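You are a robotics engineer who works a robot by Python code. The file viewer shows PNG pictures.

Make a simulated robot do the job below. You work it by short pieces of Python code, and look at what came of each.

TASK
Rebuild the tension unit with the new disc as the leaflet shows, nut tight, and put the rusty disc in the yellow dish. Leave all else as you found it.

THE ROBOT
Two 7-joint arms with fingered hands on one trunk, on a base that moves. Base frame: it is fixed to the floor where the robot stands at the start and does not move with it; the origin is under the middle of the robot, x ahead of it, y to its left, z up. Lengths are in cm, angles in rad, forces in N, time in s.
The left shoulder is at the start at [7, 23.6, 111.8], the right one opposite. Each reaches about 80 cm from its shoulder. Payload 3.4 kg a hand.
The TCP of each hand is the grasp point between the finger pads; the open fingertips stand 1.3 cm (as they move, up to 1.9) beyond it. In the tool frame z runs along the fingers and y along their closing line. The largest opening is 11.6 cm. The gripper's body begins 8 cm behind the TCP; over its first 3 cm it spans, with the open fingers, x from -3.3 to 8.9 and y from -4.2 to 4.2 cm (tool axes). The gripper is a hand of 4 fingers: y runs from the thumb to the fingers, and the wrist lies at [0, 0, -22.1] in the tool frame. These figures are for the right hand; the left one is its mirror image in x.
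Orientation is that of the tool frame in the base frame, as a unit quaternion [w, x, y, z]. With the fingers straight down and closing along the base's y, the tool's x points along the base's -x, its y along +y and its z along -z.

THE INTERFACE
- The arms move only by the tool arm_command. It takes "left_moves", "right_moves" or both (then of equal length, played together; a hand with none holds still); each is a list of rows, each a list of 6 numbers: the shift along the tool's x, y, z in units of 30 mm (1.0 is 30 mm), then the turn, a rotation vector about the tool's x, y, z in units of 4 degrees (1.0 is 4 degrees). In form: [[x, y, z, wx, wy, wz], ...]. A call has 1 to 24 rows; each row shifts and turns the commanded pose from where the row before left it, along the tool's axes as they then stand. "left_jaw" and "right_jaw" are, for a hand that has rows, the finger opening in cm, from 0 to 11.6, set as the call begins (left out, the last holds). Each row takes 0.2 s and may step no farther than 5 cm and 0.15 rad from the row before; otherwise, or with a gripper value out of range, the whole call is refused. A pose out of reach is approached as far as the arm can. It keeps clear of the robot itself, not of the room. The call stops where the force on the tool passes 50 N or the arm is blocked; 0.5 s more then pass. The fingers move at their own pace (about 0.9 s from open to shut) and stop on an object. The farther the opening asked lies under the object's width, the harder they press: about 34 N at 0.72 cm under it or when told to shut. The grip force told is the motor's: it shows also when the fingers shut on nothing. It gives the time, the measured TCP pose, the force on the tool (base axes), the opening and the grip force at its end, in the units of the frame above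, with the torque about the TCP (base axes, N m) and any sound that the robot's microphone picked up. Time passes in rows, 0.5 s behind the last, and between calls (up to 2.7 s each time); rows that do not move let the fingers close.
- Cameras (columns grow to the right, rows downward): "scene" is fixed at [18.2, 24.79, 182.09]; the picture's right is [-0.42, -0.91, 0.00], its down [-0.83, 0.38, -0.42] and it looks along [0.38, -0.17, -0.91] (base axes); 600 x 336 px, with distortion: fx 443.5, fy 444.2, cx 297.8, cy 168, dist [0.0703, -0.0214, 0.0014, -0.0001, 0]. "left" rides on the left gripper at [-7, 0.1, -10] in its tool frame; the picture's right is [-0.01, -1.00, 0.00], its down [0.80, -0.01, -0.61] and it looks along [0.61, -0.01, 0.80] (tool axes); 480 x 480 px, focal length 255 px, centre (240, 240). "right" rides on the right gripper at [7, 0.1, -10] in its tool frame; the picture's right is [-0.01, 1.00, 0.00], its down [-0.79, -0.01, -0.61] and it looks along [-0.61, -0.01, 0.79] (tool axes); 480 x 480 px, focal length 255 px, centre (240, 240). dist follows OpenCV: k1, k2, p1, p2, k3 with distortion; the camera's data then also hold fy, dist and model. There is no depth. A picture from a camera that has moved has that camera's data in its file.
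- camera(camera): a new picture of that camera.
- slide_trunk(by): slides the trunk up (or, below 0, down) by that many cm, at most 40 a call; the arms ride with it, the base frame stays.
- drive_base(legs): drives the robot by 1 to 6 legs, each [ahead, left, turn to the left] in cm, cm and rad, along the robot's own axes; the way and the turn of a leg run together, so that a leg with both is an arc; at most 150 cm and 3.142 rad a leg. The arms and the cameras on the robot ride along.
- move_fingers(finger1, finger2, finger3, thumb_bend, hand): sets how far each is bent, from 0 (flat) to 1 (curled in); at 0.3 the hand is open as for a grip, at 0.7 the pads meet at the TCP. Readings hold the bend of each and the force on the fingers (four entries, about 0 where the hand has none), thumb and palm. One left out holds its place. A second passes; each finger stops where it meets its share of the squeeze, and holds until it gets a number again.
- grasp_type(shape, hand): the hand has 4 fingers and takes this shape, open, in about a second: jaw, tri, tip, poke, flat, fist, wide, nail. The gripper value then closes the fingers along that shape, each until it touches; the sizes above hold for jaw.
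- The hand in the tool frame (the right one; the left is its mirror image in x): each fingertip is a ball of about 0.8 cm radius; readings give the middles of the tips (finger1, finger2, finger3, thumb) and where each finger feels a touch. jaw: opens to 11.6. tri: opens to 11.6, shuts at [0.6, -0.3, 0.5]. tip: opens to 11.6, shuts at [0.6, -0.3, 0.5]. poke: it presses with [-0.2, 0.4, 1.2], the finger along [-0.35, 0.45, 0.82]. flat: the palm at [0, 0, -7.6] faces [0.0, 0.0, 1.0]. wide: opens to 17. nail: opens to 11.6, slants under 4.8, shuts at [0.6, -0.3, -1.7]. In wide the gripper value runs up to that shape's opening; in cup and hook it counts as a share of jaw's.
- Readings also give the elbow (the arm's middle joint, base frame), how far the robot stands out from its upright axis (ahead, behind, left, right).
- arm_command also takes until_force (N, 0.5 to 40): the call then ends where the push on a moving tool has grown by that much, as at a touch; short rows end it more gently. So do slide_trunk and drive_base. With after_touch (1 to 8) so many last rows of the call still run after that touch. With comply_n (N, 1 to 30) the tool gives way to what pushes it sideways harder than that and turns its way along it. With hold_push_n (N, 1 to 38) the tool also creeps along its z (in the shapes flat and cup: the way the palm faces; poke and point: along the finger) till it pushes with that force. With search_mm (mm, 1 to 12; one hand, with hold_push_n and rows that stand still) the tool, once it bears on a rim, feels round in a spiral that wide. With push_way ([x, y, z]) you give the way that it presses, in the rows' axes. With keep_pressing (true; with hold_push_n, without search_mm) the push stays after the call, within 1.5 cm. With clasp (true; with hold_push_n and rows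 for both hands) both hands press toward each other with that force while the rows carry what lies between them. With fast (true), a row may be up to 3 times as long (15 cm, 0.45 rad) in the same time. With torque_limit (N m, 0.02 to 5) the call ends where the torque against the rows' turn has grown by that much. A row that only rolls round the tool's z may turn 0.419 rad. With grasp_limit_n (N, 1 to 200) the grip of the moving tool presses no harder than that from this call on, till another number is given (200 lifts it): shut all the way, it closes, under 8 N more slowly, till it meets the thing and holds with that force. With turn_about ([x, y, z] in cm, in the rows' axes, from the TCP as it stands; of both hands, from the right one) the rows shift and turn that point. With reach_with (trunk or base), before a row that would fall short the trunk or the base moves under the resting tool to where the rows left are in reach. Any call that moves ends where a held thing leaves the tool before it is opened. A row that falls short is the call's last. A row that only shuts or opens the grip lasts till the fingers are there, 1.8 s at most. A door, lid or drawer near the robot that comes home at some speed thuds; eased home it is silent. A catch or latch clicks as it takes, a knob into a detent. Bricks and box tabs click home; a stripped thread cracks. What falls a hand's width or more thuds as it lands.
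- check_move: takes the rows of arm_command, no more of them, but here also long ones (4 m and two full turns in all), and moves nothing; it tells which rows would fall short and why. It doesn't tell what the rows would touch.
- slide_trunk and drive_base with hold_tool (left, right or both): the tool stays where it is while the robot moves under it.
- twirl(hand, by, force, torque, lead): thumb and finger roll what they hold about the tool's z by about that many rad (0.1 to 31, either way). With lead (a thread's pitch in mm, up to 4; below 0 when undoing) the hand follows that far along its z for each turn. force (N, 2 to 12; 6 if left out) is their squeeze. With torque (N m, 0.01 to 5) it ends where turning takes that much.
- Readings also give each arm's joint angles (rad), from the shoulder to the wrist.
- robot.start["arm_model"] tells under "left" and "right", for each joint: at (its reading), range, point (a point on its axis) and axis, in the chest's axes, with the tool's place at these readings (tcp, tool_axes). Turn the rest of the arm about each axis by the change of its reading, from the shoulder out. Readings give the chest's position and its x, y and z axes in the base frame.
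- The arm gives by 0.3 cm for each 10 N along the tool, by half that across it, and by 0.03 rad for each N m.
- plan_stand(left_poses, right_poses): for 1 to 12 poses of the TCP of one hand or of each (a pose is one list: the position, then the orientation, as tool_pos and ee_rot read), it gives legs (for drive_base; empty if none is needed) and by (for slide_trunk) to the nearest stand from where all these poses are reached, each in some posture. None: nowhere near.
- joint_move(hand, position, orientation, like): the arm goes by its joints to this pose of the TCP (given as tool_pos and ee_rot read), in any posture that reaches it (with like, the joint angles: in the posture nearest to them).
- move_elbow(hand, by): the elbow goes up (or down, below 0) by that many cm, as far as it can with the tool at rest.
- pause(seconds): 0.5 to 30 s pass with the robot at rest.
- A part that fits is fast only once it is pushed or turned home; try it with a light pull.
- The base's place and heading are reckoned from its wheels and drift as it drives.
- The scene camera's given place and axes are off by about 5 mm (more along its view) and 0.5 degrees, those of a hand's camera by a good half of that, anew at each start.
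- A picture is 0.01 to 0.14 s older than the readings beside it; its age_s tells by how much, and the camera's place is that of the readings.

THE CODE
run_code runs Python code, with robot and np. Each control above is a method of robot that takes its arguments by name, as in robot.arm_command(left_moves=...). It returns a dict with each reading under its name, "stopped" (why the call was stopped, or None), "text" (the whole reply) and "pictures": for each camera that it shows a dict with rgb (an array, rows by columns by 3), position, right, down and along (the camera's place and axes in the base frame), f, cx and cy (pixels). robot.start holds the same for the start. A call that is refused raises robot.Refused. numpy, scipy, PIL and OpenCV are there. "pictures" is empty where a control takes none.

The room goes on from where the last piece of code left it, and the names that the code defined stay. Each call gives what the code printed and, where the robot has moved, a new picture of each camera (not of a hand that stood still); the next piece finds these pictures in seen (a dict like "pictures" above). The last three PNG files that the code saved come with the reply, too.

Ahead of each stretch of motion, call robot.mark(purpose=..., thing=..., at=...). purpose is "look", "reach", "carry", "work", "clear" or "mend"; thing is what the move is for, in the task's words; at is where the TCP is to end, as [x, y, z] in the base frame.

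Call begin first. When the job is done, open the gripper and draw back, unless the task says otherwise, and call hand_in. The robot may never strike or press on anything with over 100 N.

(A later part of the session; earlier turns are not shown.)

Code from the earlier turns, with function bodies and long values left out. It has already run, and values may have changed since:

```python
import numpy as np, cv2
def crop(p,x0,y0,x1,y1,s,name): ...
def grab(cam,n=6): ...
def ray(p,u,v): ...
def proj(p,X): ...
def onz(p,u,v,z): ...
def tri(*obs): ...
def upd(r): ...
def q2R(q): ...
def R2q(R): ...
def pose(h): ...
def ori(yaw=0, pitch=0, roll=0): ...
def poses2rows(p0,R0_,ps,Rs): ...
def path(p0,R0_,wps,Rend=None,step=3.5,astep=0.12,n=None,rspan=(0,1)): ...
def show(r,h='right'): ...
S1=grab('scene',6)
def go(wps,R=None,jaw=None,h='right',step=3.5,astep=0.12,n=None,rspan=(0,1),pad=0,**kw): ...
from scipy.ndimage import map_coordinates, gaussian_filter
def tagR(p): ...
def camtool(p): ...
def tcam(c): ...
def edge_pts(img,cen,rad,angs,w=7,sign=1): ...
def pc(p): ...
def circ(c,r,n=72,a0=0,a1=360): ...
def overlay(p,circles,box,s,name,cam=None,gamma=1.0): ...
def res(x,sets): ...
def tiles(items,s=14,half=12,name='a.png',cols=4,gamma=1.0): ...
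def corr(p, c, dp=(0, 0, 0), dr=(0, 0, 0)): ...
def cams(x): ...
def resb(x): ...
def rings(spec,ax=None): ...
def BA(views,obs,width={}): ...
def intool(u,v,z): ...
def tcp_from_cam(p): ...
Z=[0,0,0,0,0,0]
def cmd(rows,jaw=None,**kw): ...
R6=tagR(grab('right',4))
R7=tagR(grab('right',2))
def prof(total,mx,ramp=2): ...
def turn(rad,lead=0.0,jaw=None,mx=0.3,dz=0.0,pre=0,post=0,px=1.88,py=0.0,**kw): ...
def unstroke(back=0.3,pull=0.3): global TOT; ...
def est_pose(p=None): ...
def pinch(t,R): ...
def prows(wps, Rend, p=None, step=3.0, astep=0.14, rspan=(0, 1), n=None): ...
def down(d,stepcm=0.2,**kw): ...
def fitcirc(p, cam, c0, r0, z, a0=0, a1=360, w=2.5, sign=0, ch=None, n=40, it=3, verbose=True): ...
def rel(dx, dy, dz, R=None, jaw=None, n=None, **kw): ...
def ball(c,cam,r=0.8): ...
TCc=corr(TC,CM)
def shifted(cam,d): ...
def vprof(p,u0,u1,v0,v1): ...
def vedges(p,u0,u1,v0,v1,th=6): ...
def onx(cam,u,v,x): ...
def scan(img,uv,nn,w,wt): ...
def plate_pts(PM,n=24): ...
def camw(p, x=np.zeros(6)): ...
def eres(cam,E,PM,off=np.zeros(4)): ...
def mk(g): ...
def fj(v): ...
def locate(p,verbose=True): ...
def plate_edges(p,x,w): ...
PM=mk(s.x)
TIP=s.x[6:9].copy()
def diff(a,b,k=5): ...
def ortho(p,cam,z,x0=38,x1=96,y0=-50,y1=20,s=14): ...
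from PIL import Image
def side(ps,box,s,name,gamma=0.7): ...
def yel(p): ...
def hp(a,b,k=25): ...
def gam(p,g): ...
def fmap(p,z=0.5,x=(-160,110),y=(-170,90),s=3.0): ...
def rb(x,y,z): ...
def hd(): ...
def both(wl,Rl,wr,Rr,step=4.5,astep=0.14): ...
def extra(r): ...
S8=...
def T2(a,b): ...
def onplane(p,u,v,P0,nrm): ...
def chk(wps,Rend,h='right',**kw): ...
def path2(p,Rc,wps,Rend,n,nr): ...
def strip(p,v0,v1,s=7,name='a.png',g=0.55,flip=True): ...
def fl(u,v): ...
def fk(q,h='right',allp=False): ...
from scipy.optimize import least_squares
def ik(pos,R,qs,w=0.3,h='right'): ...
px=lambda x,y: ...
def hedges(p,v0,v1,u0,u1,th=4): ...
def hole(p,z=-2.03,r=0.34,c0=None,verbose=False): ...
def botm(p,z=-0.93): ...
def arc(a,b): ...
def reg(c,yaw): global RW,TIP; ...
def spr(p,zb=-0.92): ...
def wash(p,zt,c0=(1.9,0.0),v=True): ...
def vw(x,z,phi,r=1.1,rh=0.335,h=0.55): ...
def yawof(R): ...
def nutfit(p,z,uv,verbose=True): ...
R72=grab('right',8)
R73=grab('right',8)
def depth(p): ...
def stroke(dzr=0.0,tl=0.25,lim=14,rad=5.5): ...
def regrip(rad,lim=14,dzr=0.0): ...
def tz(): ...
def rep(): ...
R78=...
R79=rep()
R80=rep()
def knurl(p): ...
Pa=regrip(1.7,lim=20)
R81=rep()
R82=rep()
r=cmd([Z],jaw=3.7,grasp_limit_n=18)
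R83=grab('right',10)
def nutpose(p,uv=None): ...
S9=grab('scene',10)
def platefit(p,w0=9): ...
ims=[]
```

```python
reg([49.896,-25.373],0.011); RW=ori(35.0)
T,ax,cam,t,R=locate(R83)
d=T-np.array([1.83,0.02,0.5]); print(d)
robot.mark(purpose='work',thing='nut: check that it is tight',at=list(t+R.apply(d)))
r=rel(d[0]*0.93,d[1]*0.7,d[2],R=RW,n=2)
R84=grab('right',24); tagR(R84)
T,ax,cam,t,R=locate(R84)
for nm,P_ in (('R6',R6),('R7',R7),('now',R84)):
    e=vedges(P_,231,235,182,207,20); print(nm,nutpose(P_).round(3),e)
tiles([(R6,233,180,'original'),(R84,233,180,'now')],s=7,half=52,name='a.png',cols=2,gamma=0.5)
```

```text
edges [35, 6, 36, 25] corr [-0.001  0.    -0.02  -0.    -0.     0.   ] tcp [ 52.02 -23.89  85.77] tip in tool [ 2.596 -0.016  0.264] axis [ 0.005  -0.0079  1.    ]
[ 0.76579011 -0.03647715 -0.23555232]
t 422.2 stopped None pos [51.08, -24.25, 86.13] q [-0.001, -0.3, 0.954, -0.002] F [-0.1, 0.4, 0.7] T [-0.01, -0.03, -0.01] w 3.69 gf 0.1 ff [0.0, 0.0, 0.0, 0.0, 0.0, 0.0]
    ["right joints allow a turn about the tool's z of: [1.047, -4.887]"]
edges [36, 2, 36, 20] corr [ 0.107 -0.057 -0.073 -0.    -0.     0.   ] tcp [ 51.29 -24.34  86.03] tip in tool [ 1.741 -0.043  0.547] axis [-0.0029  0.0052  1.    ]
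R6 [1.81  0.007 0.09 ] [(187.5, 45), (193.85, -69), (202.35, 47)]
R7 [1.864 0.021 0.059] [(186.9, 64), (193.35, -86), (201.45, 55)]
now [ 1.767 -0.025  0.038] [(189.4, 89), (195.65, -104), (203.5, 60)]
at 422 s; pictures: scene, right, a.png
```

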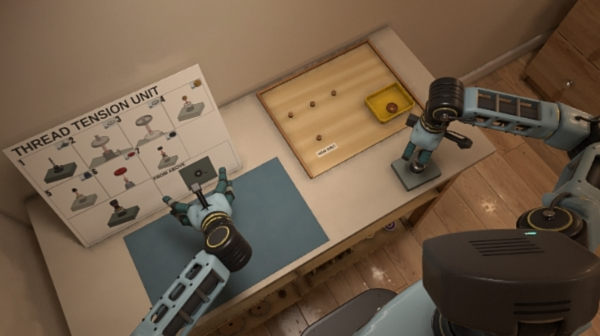

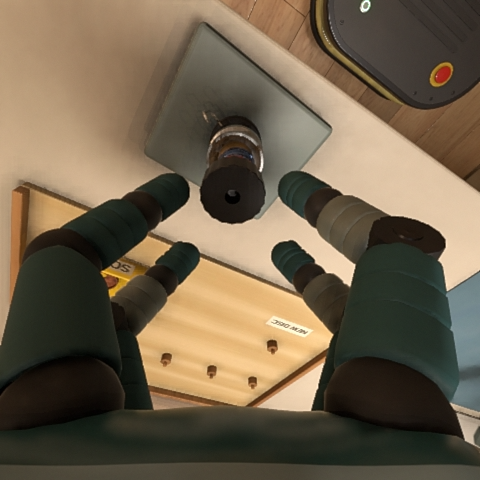

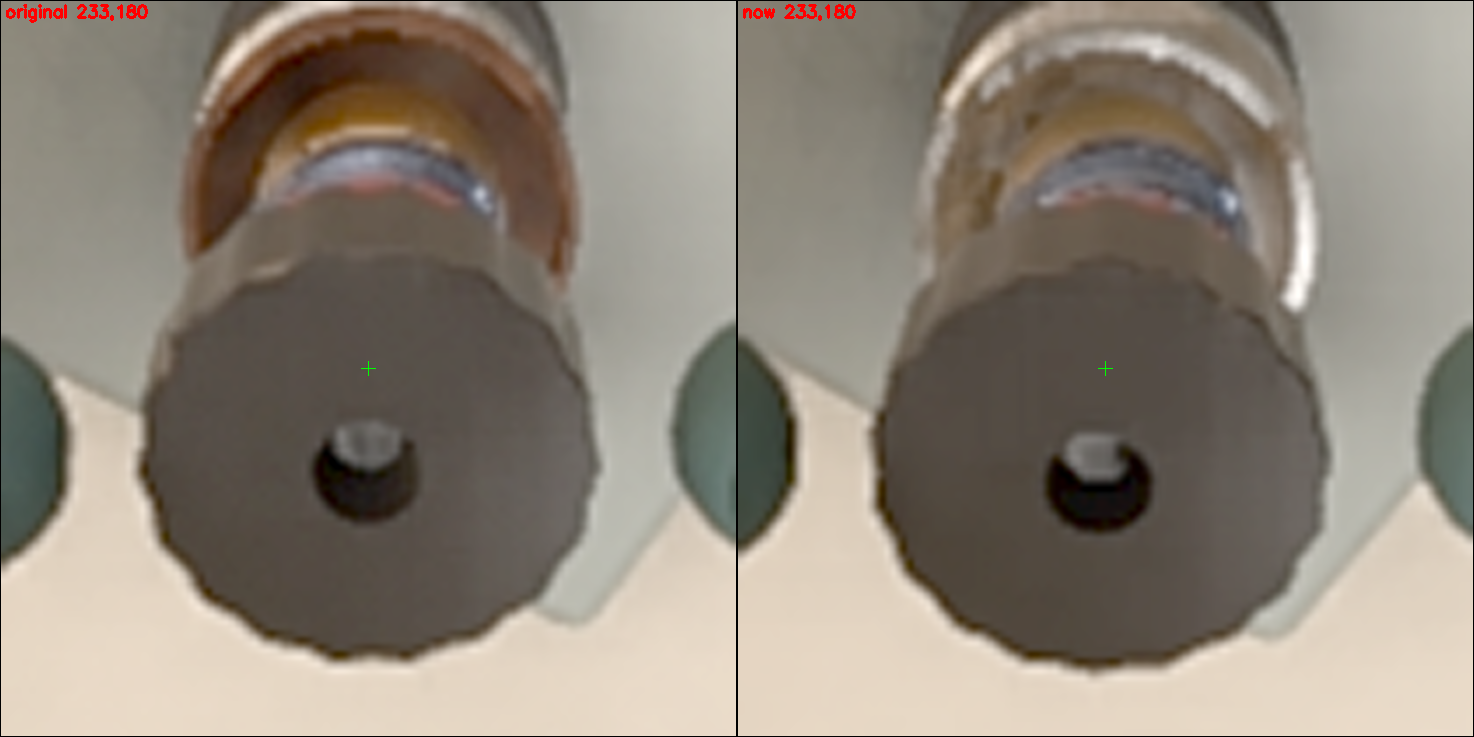

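```python
r=cmd([[-0.03/3,-0.03/3,0.1/3,0,0,0],Z,Z],jaw=1.4,grasp_limit_n=20); Pg=grab('right',6); tagR(Pg); print(nutpose(Pg).round(2),knurl(Pg),tz())
r=turn(0.36,lead=0.0,mx=0.04,px=1.86,py=0.02,torque_limit=0.27); R85=rep(); k=knurl(R85); print(k,'world phase',round((yawof(R85['tR'])-k[1])%20,1))
k=knurl(R84); print('before',round((yawof(R84['tR'])-k[1])%20,1))
platefit(R85)
tiles([(Pg,233,180,'grip'),(R85,233,180,'turned')],s=7,half=52,name='a.png',cols=2,gamma=0.5)
```

```text
t 423.5 stopped None pos [51.33, -24.38, 86.0] q [-0.001, -0.3, 0.954, -0.002] F [-0.7, -1.2, -0.3] T [0.04, 0.02, 0.0] w 2.17 gf 20.4 ff [17.8, 0.0, 0.1, 0.0, 18.3, 0.0]
    ["right joints allow a turn about the tool's z of: [1.047, -4.887]"]
[ 1.77 -0.03 -0.05] (18, 3.6) -0.012
t 427.6 stopped stopped in row 11 (right hand): the torque grew by the amount asked; the commanded pose is now the measured one pos [51.34, -24.86, 86.04] q [-0.004, -0.139, 0.99, -0.002] F [-2.7, -0.1, 2.4] T [0.0, 0.06, 0.28] w 2.06 gf 20.4 ff [22.7, 0.1, 0.0, 0.0, 19.3, 0.1]
    ["right joints allow a turn about the tool's z of: [0.698, -5.236]", 'stopped in row 11 (right hand): the torque grew by the amount asked; the commanded pose is now the measured one']
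  end: nut at [ 1.54   0.006 -0.099] [(197.45, 43), (201.65, -83)] yaw 16.0 torque on axis 0.292
(18, 8.8) world phase 7.2
before 11.3
[ 4.9872e+01 -2.5319e+01 -3.0000e-03  7.5000e-02] yaw deg -0.2 [36, 0, 32, 23] 0.11
at 428 s; pictures: scene, right, a.png
```

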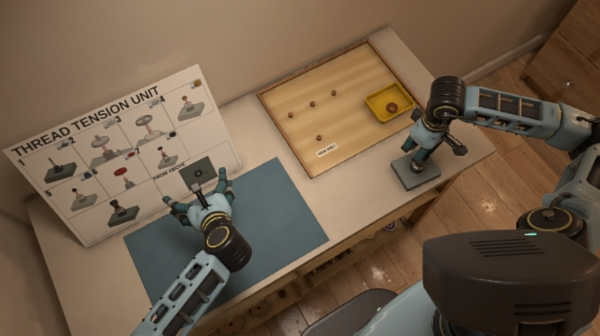

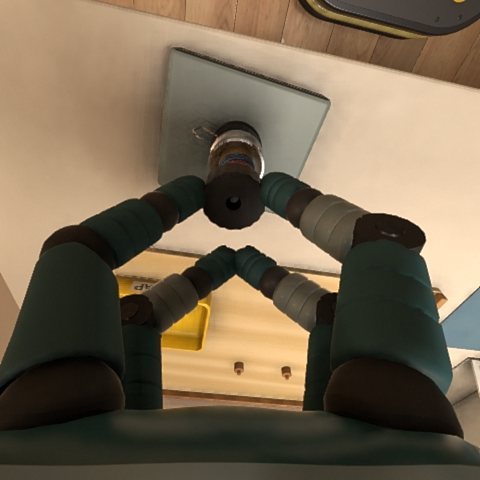

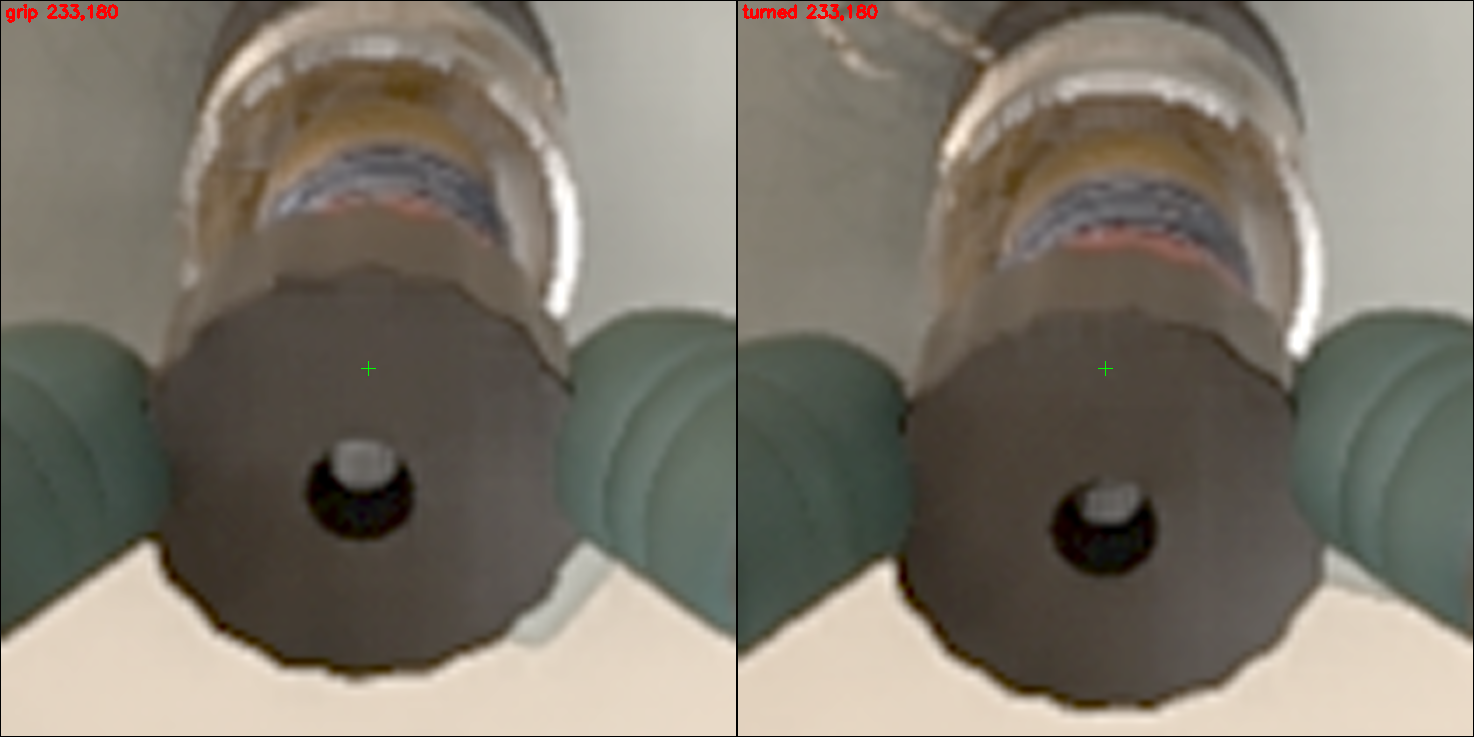

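```python
robot.mark(purpose='clear',thing='tension unit',at=[45,-37,97])
r=cmd([Z],jaw=4.6,grasp_limit_n=200)
p,Rc=pose('right')
rows=path(p,Rc,[p+[0,0,3.2],[49,-29,94],[45,-37,97]],ori(50),step=3.2,astep=0.12,rspan=(0.25,1))
t_=robot.check_move(right_moves=rows)['text']; print(len(rows),t_)
if 'short' not in t_: r=cmd(rows,jaw=9.5)
R86=grab('right',16); tagR(R86); S10=grab('scene',12)
u,v=proj(camw(R86)[0],[TIP[0],TIP[1],82])[0]; print(u,v)
crop(gam(R86,0.7),int(u)-60,int(v)-60,int(u)+60,int(v)+60,9,'a.png')
crop(gam(S10,0.8),0,0,600,336,3,'b.png')
Image.fromarray(cv2.resize(hp(S10,S1,6),None,fx=2.5,fy=2.5,interpolation=cv2.INTER_CUBIC)).save('c.png')
```

```text
t 428.8 stopped None pos [51.35, -24.89, 86.0] q [-0.001, -0.136, 0.991, -0.003] F [-0.2, 0.1, 0.8] T [0.03, -0.01, 0.02] w 4.61 gf 0.0 ff [0.1, 0.0, 0.0, 0.1, 0.1, 0.0]
    ["right joints allow a turn about the tool's z of: [0.698, -5.236]"]
9 every row is in reach
right fingertips at the last pose, as now bent (base frame): [[41.4, -36.5, 96.3], [44.0, -33.7, 96.4], [48.5, -37.5, 96.3], [46.2, -40.5, 96.4]]
t 431.1 stopped None pos [44.84, -37.1, 96.82] q [0.001, -0.422, 0.907, 0.004] F [-0.7, -0.3, 0.5] T [-0.01, -0.01, -0.01] w 9.49 gf 0.0 ff [0.0, 0.0, 0.1, 0.0, 0.0, 0.1]
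    ["right joints allow a turn about the tool's z of: [2.094, -4.189]"]
269.7777891736757 241.61896835761155
at 431 s; pictures: scene, right, a.png, b.png, c.png
```

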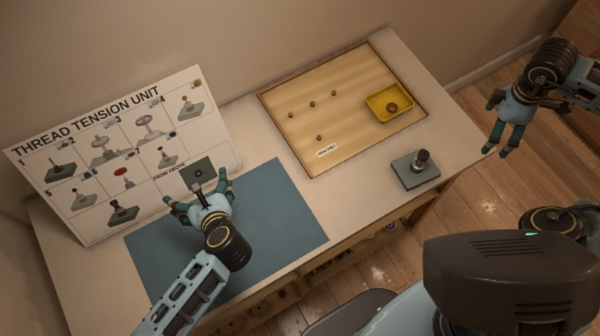

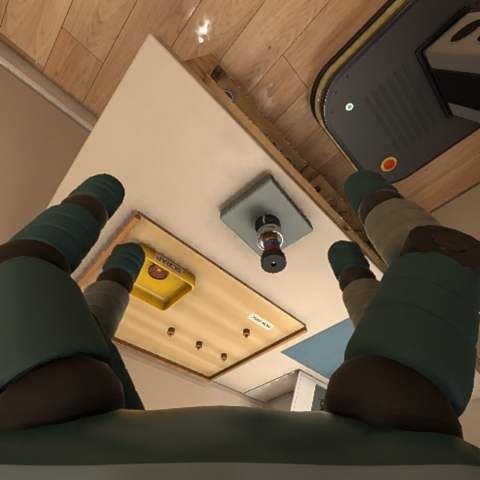

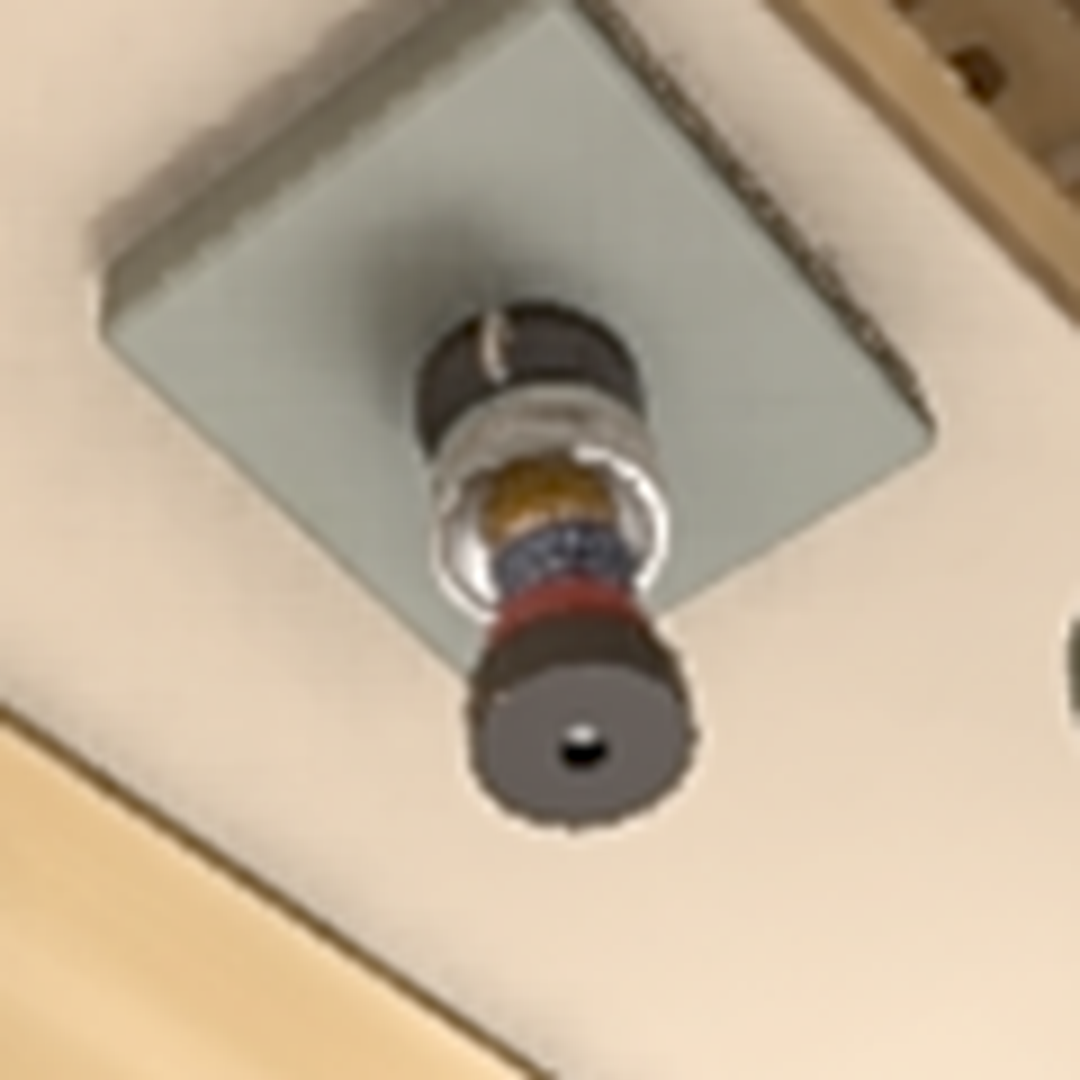

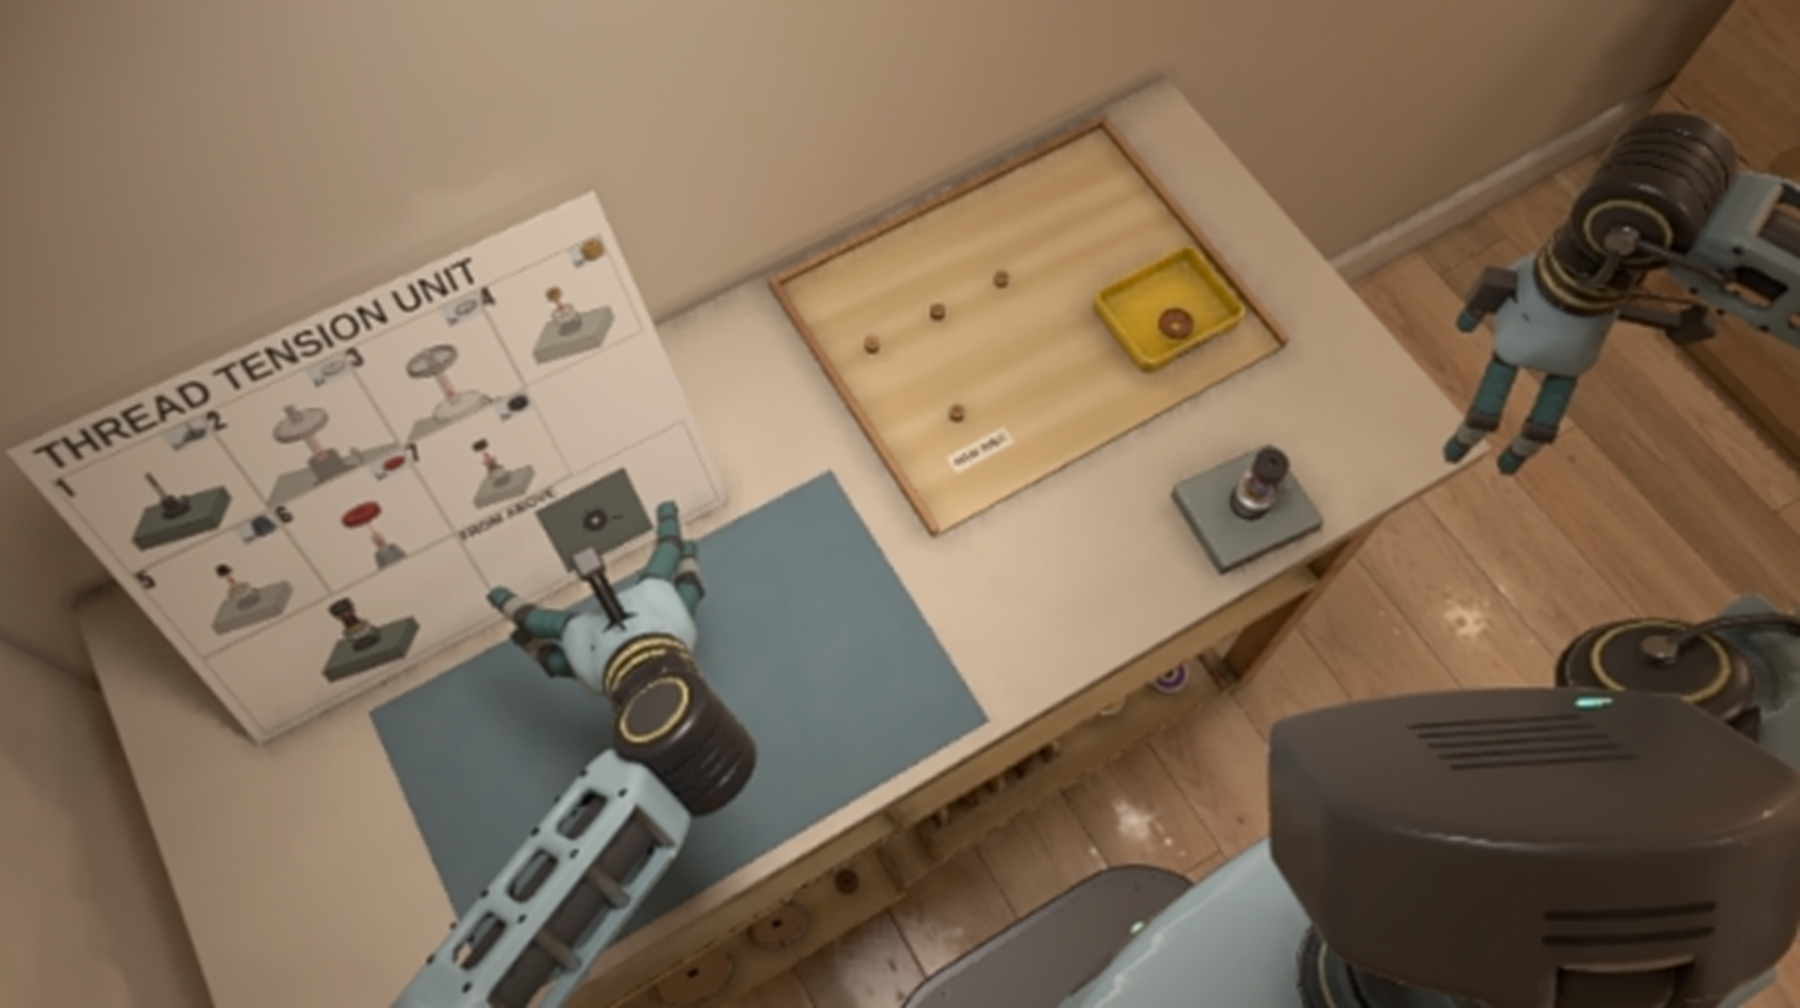

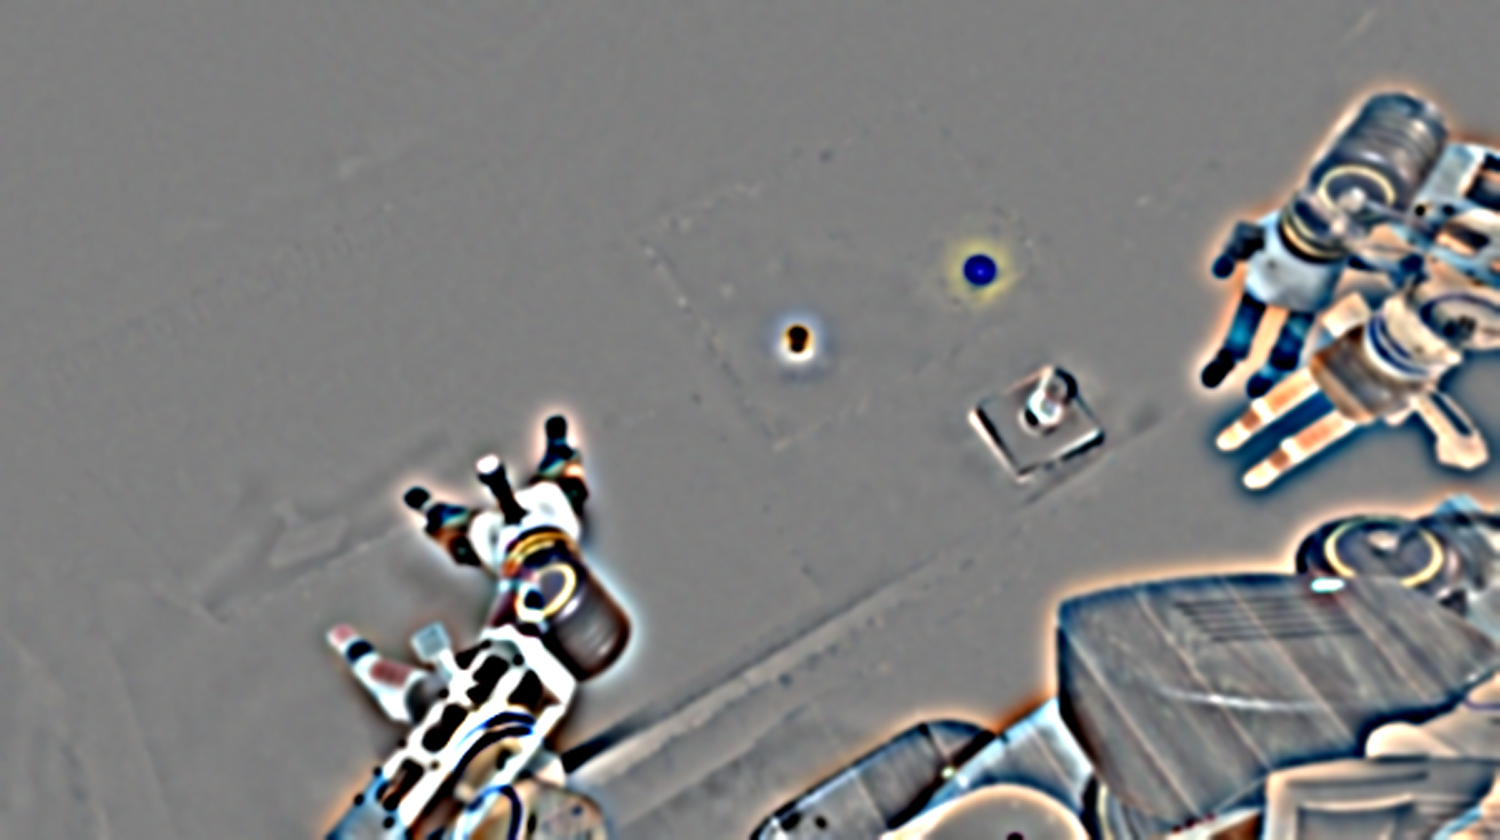

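Request:
hand_in()

```text
Handed in.
```

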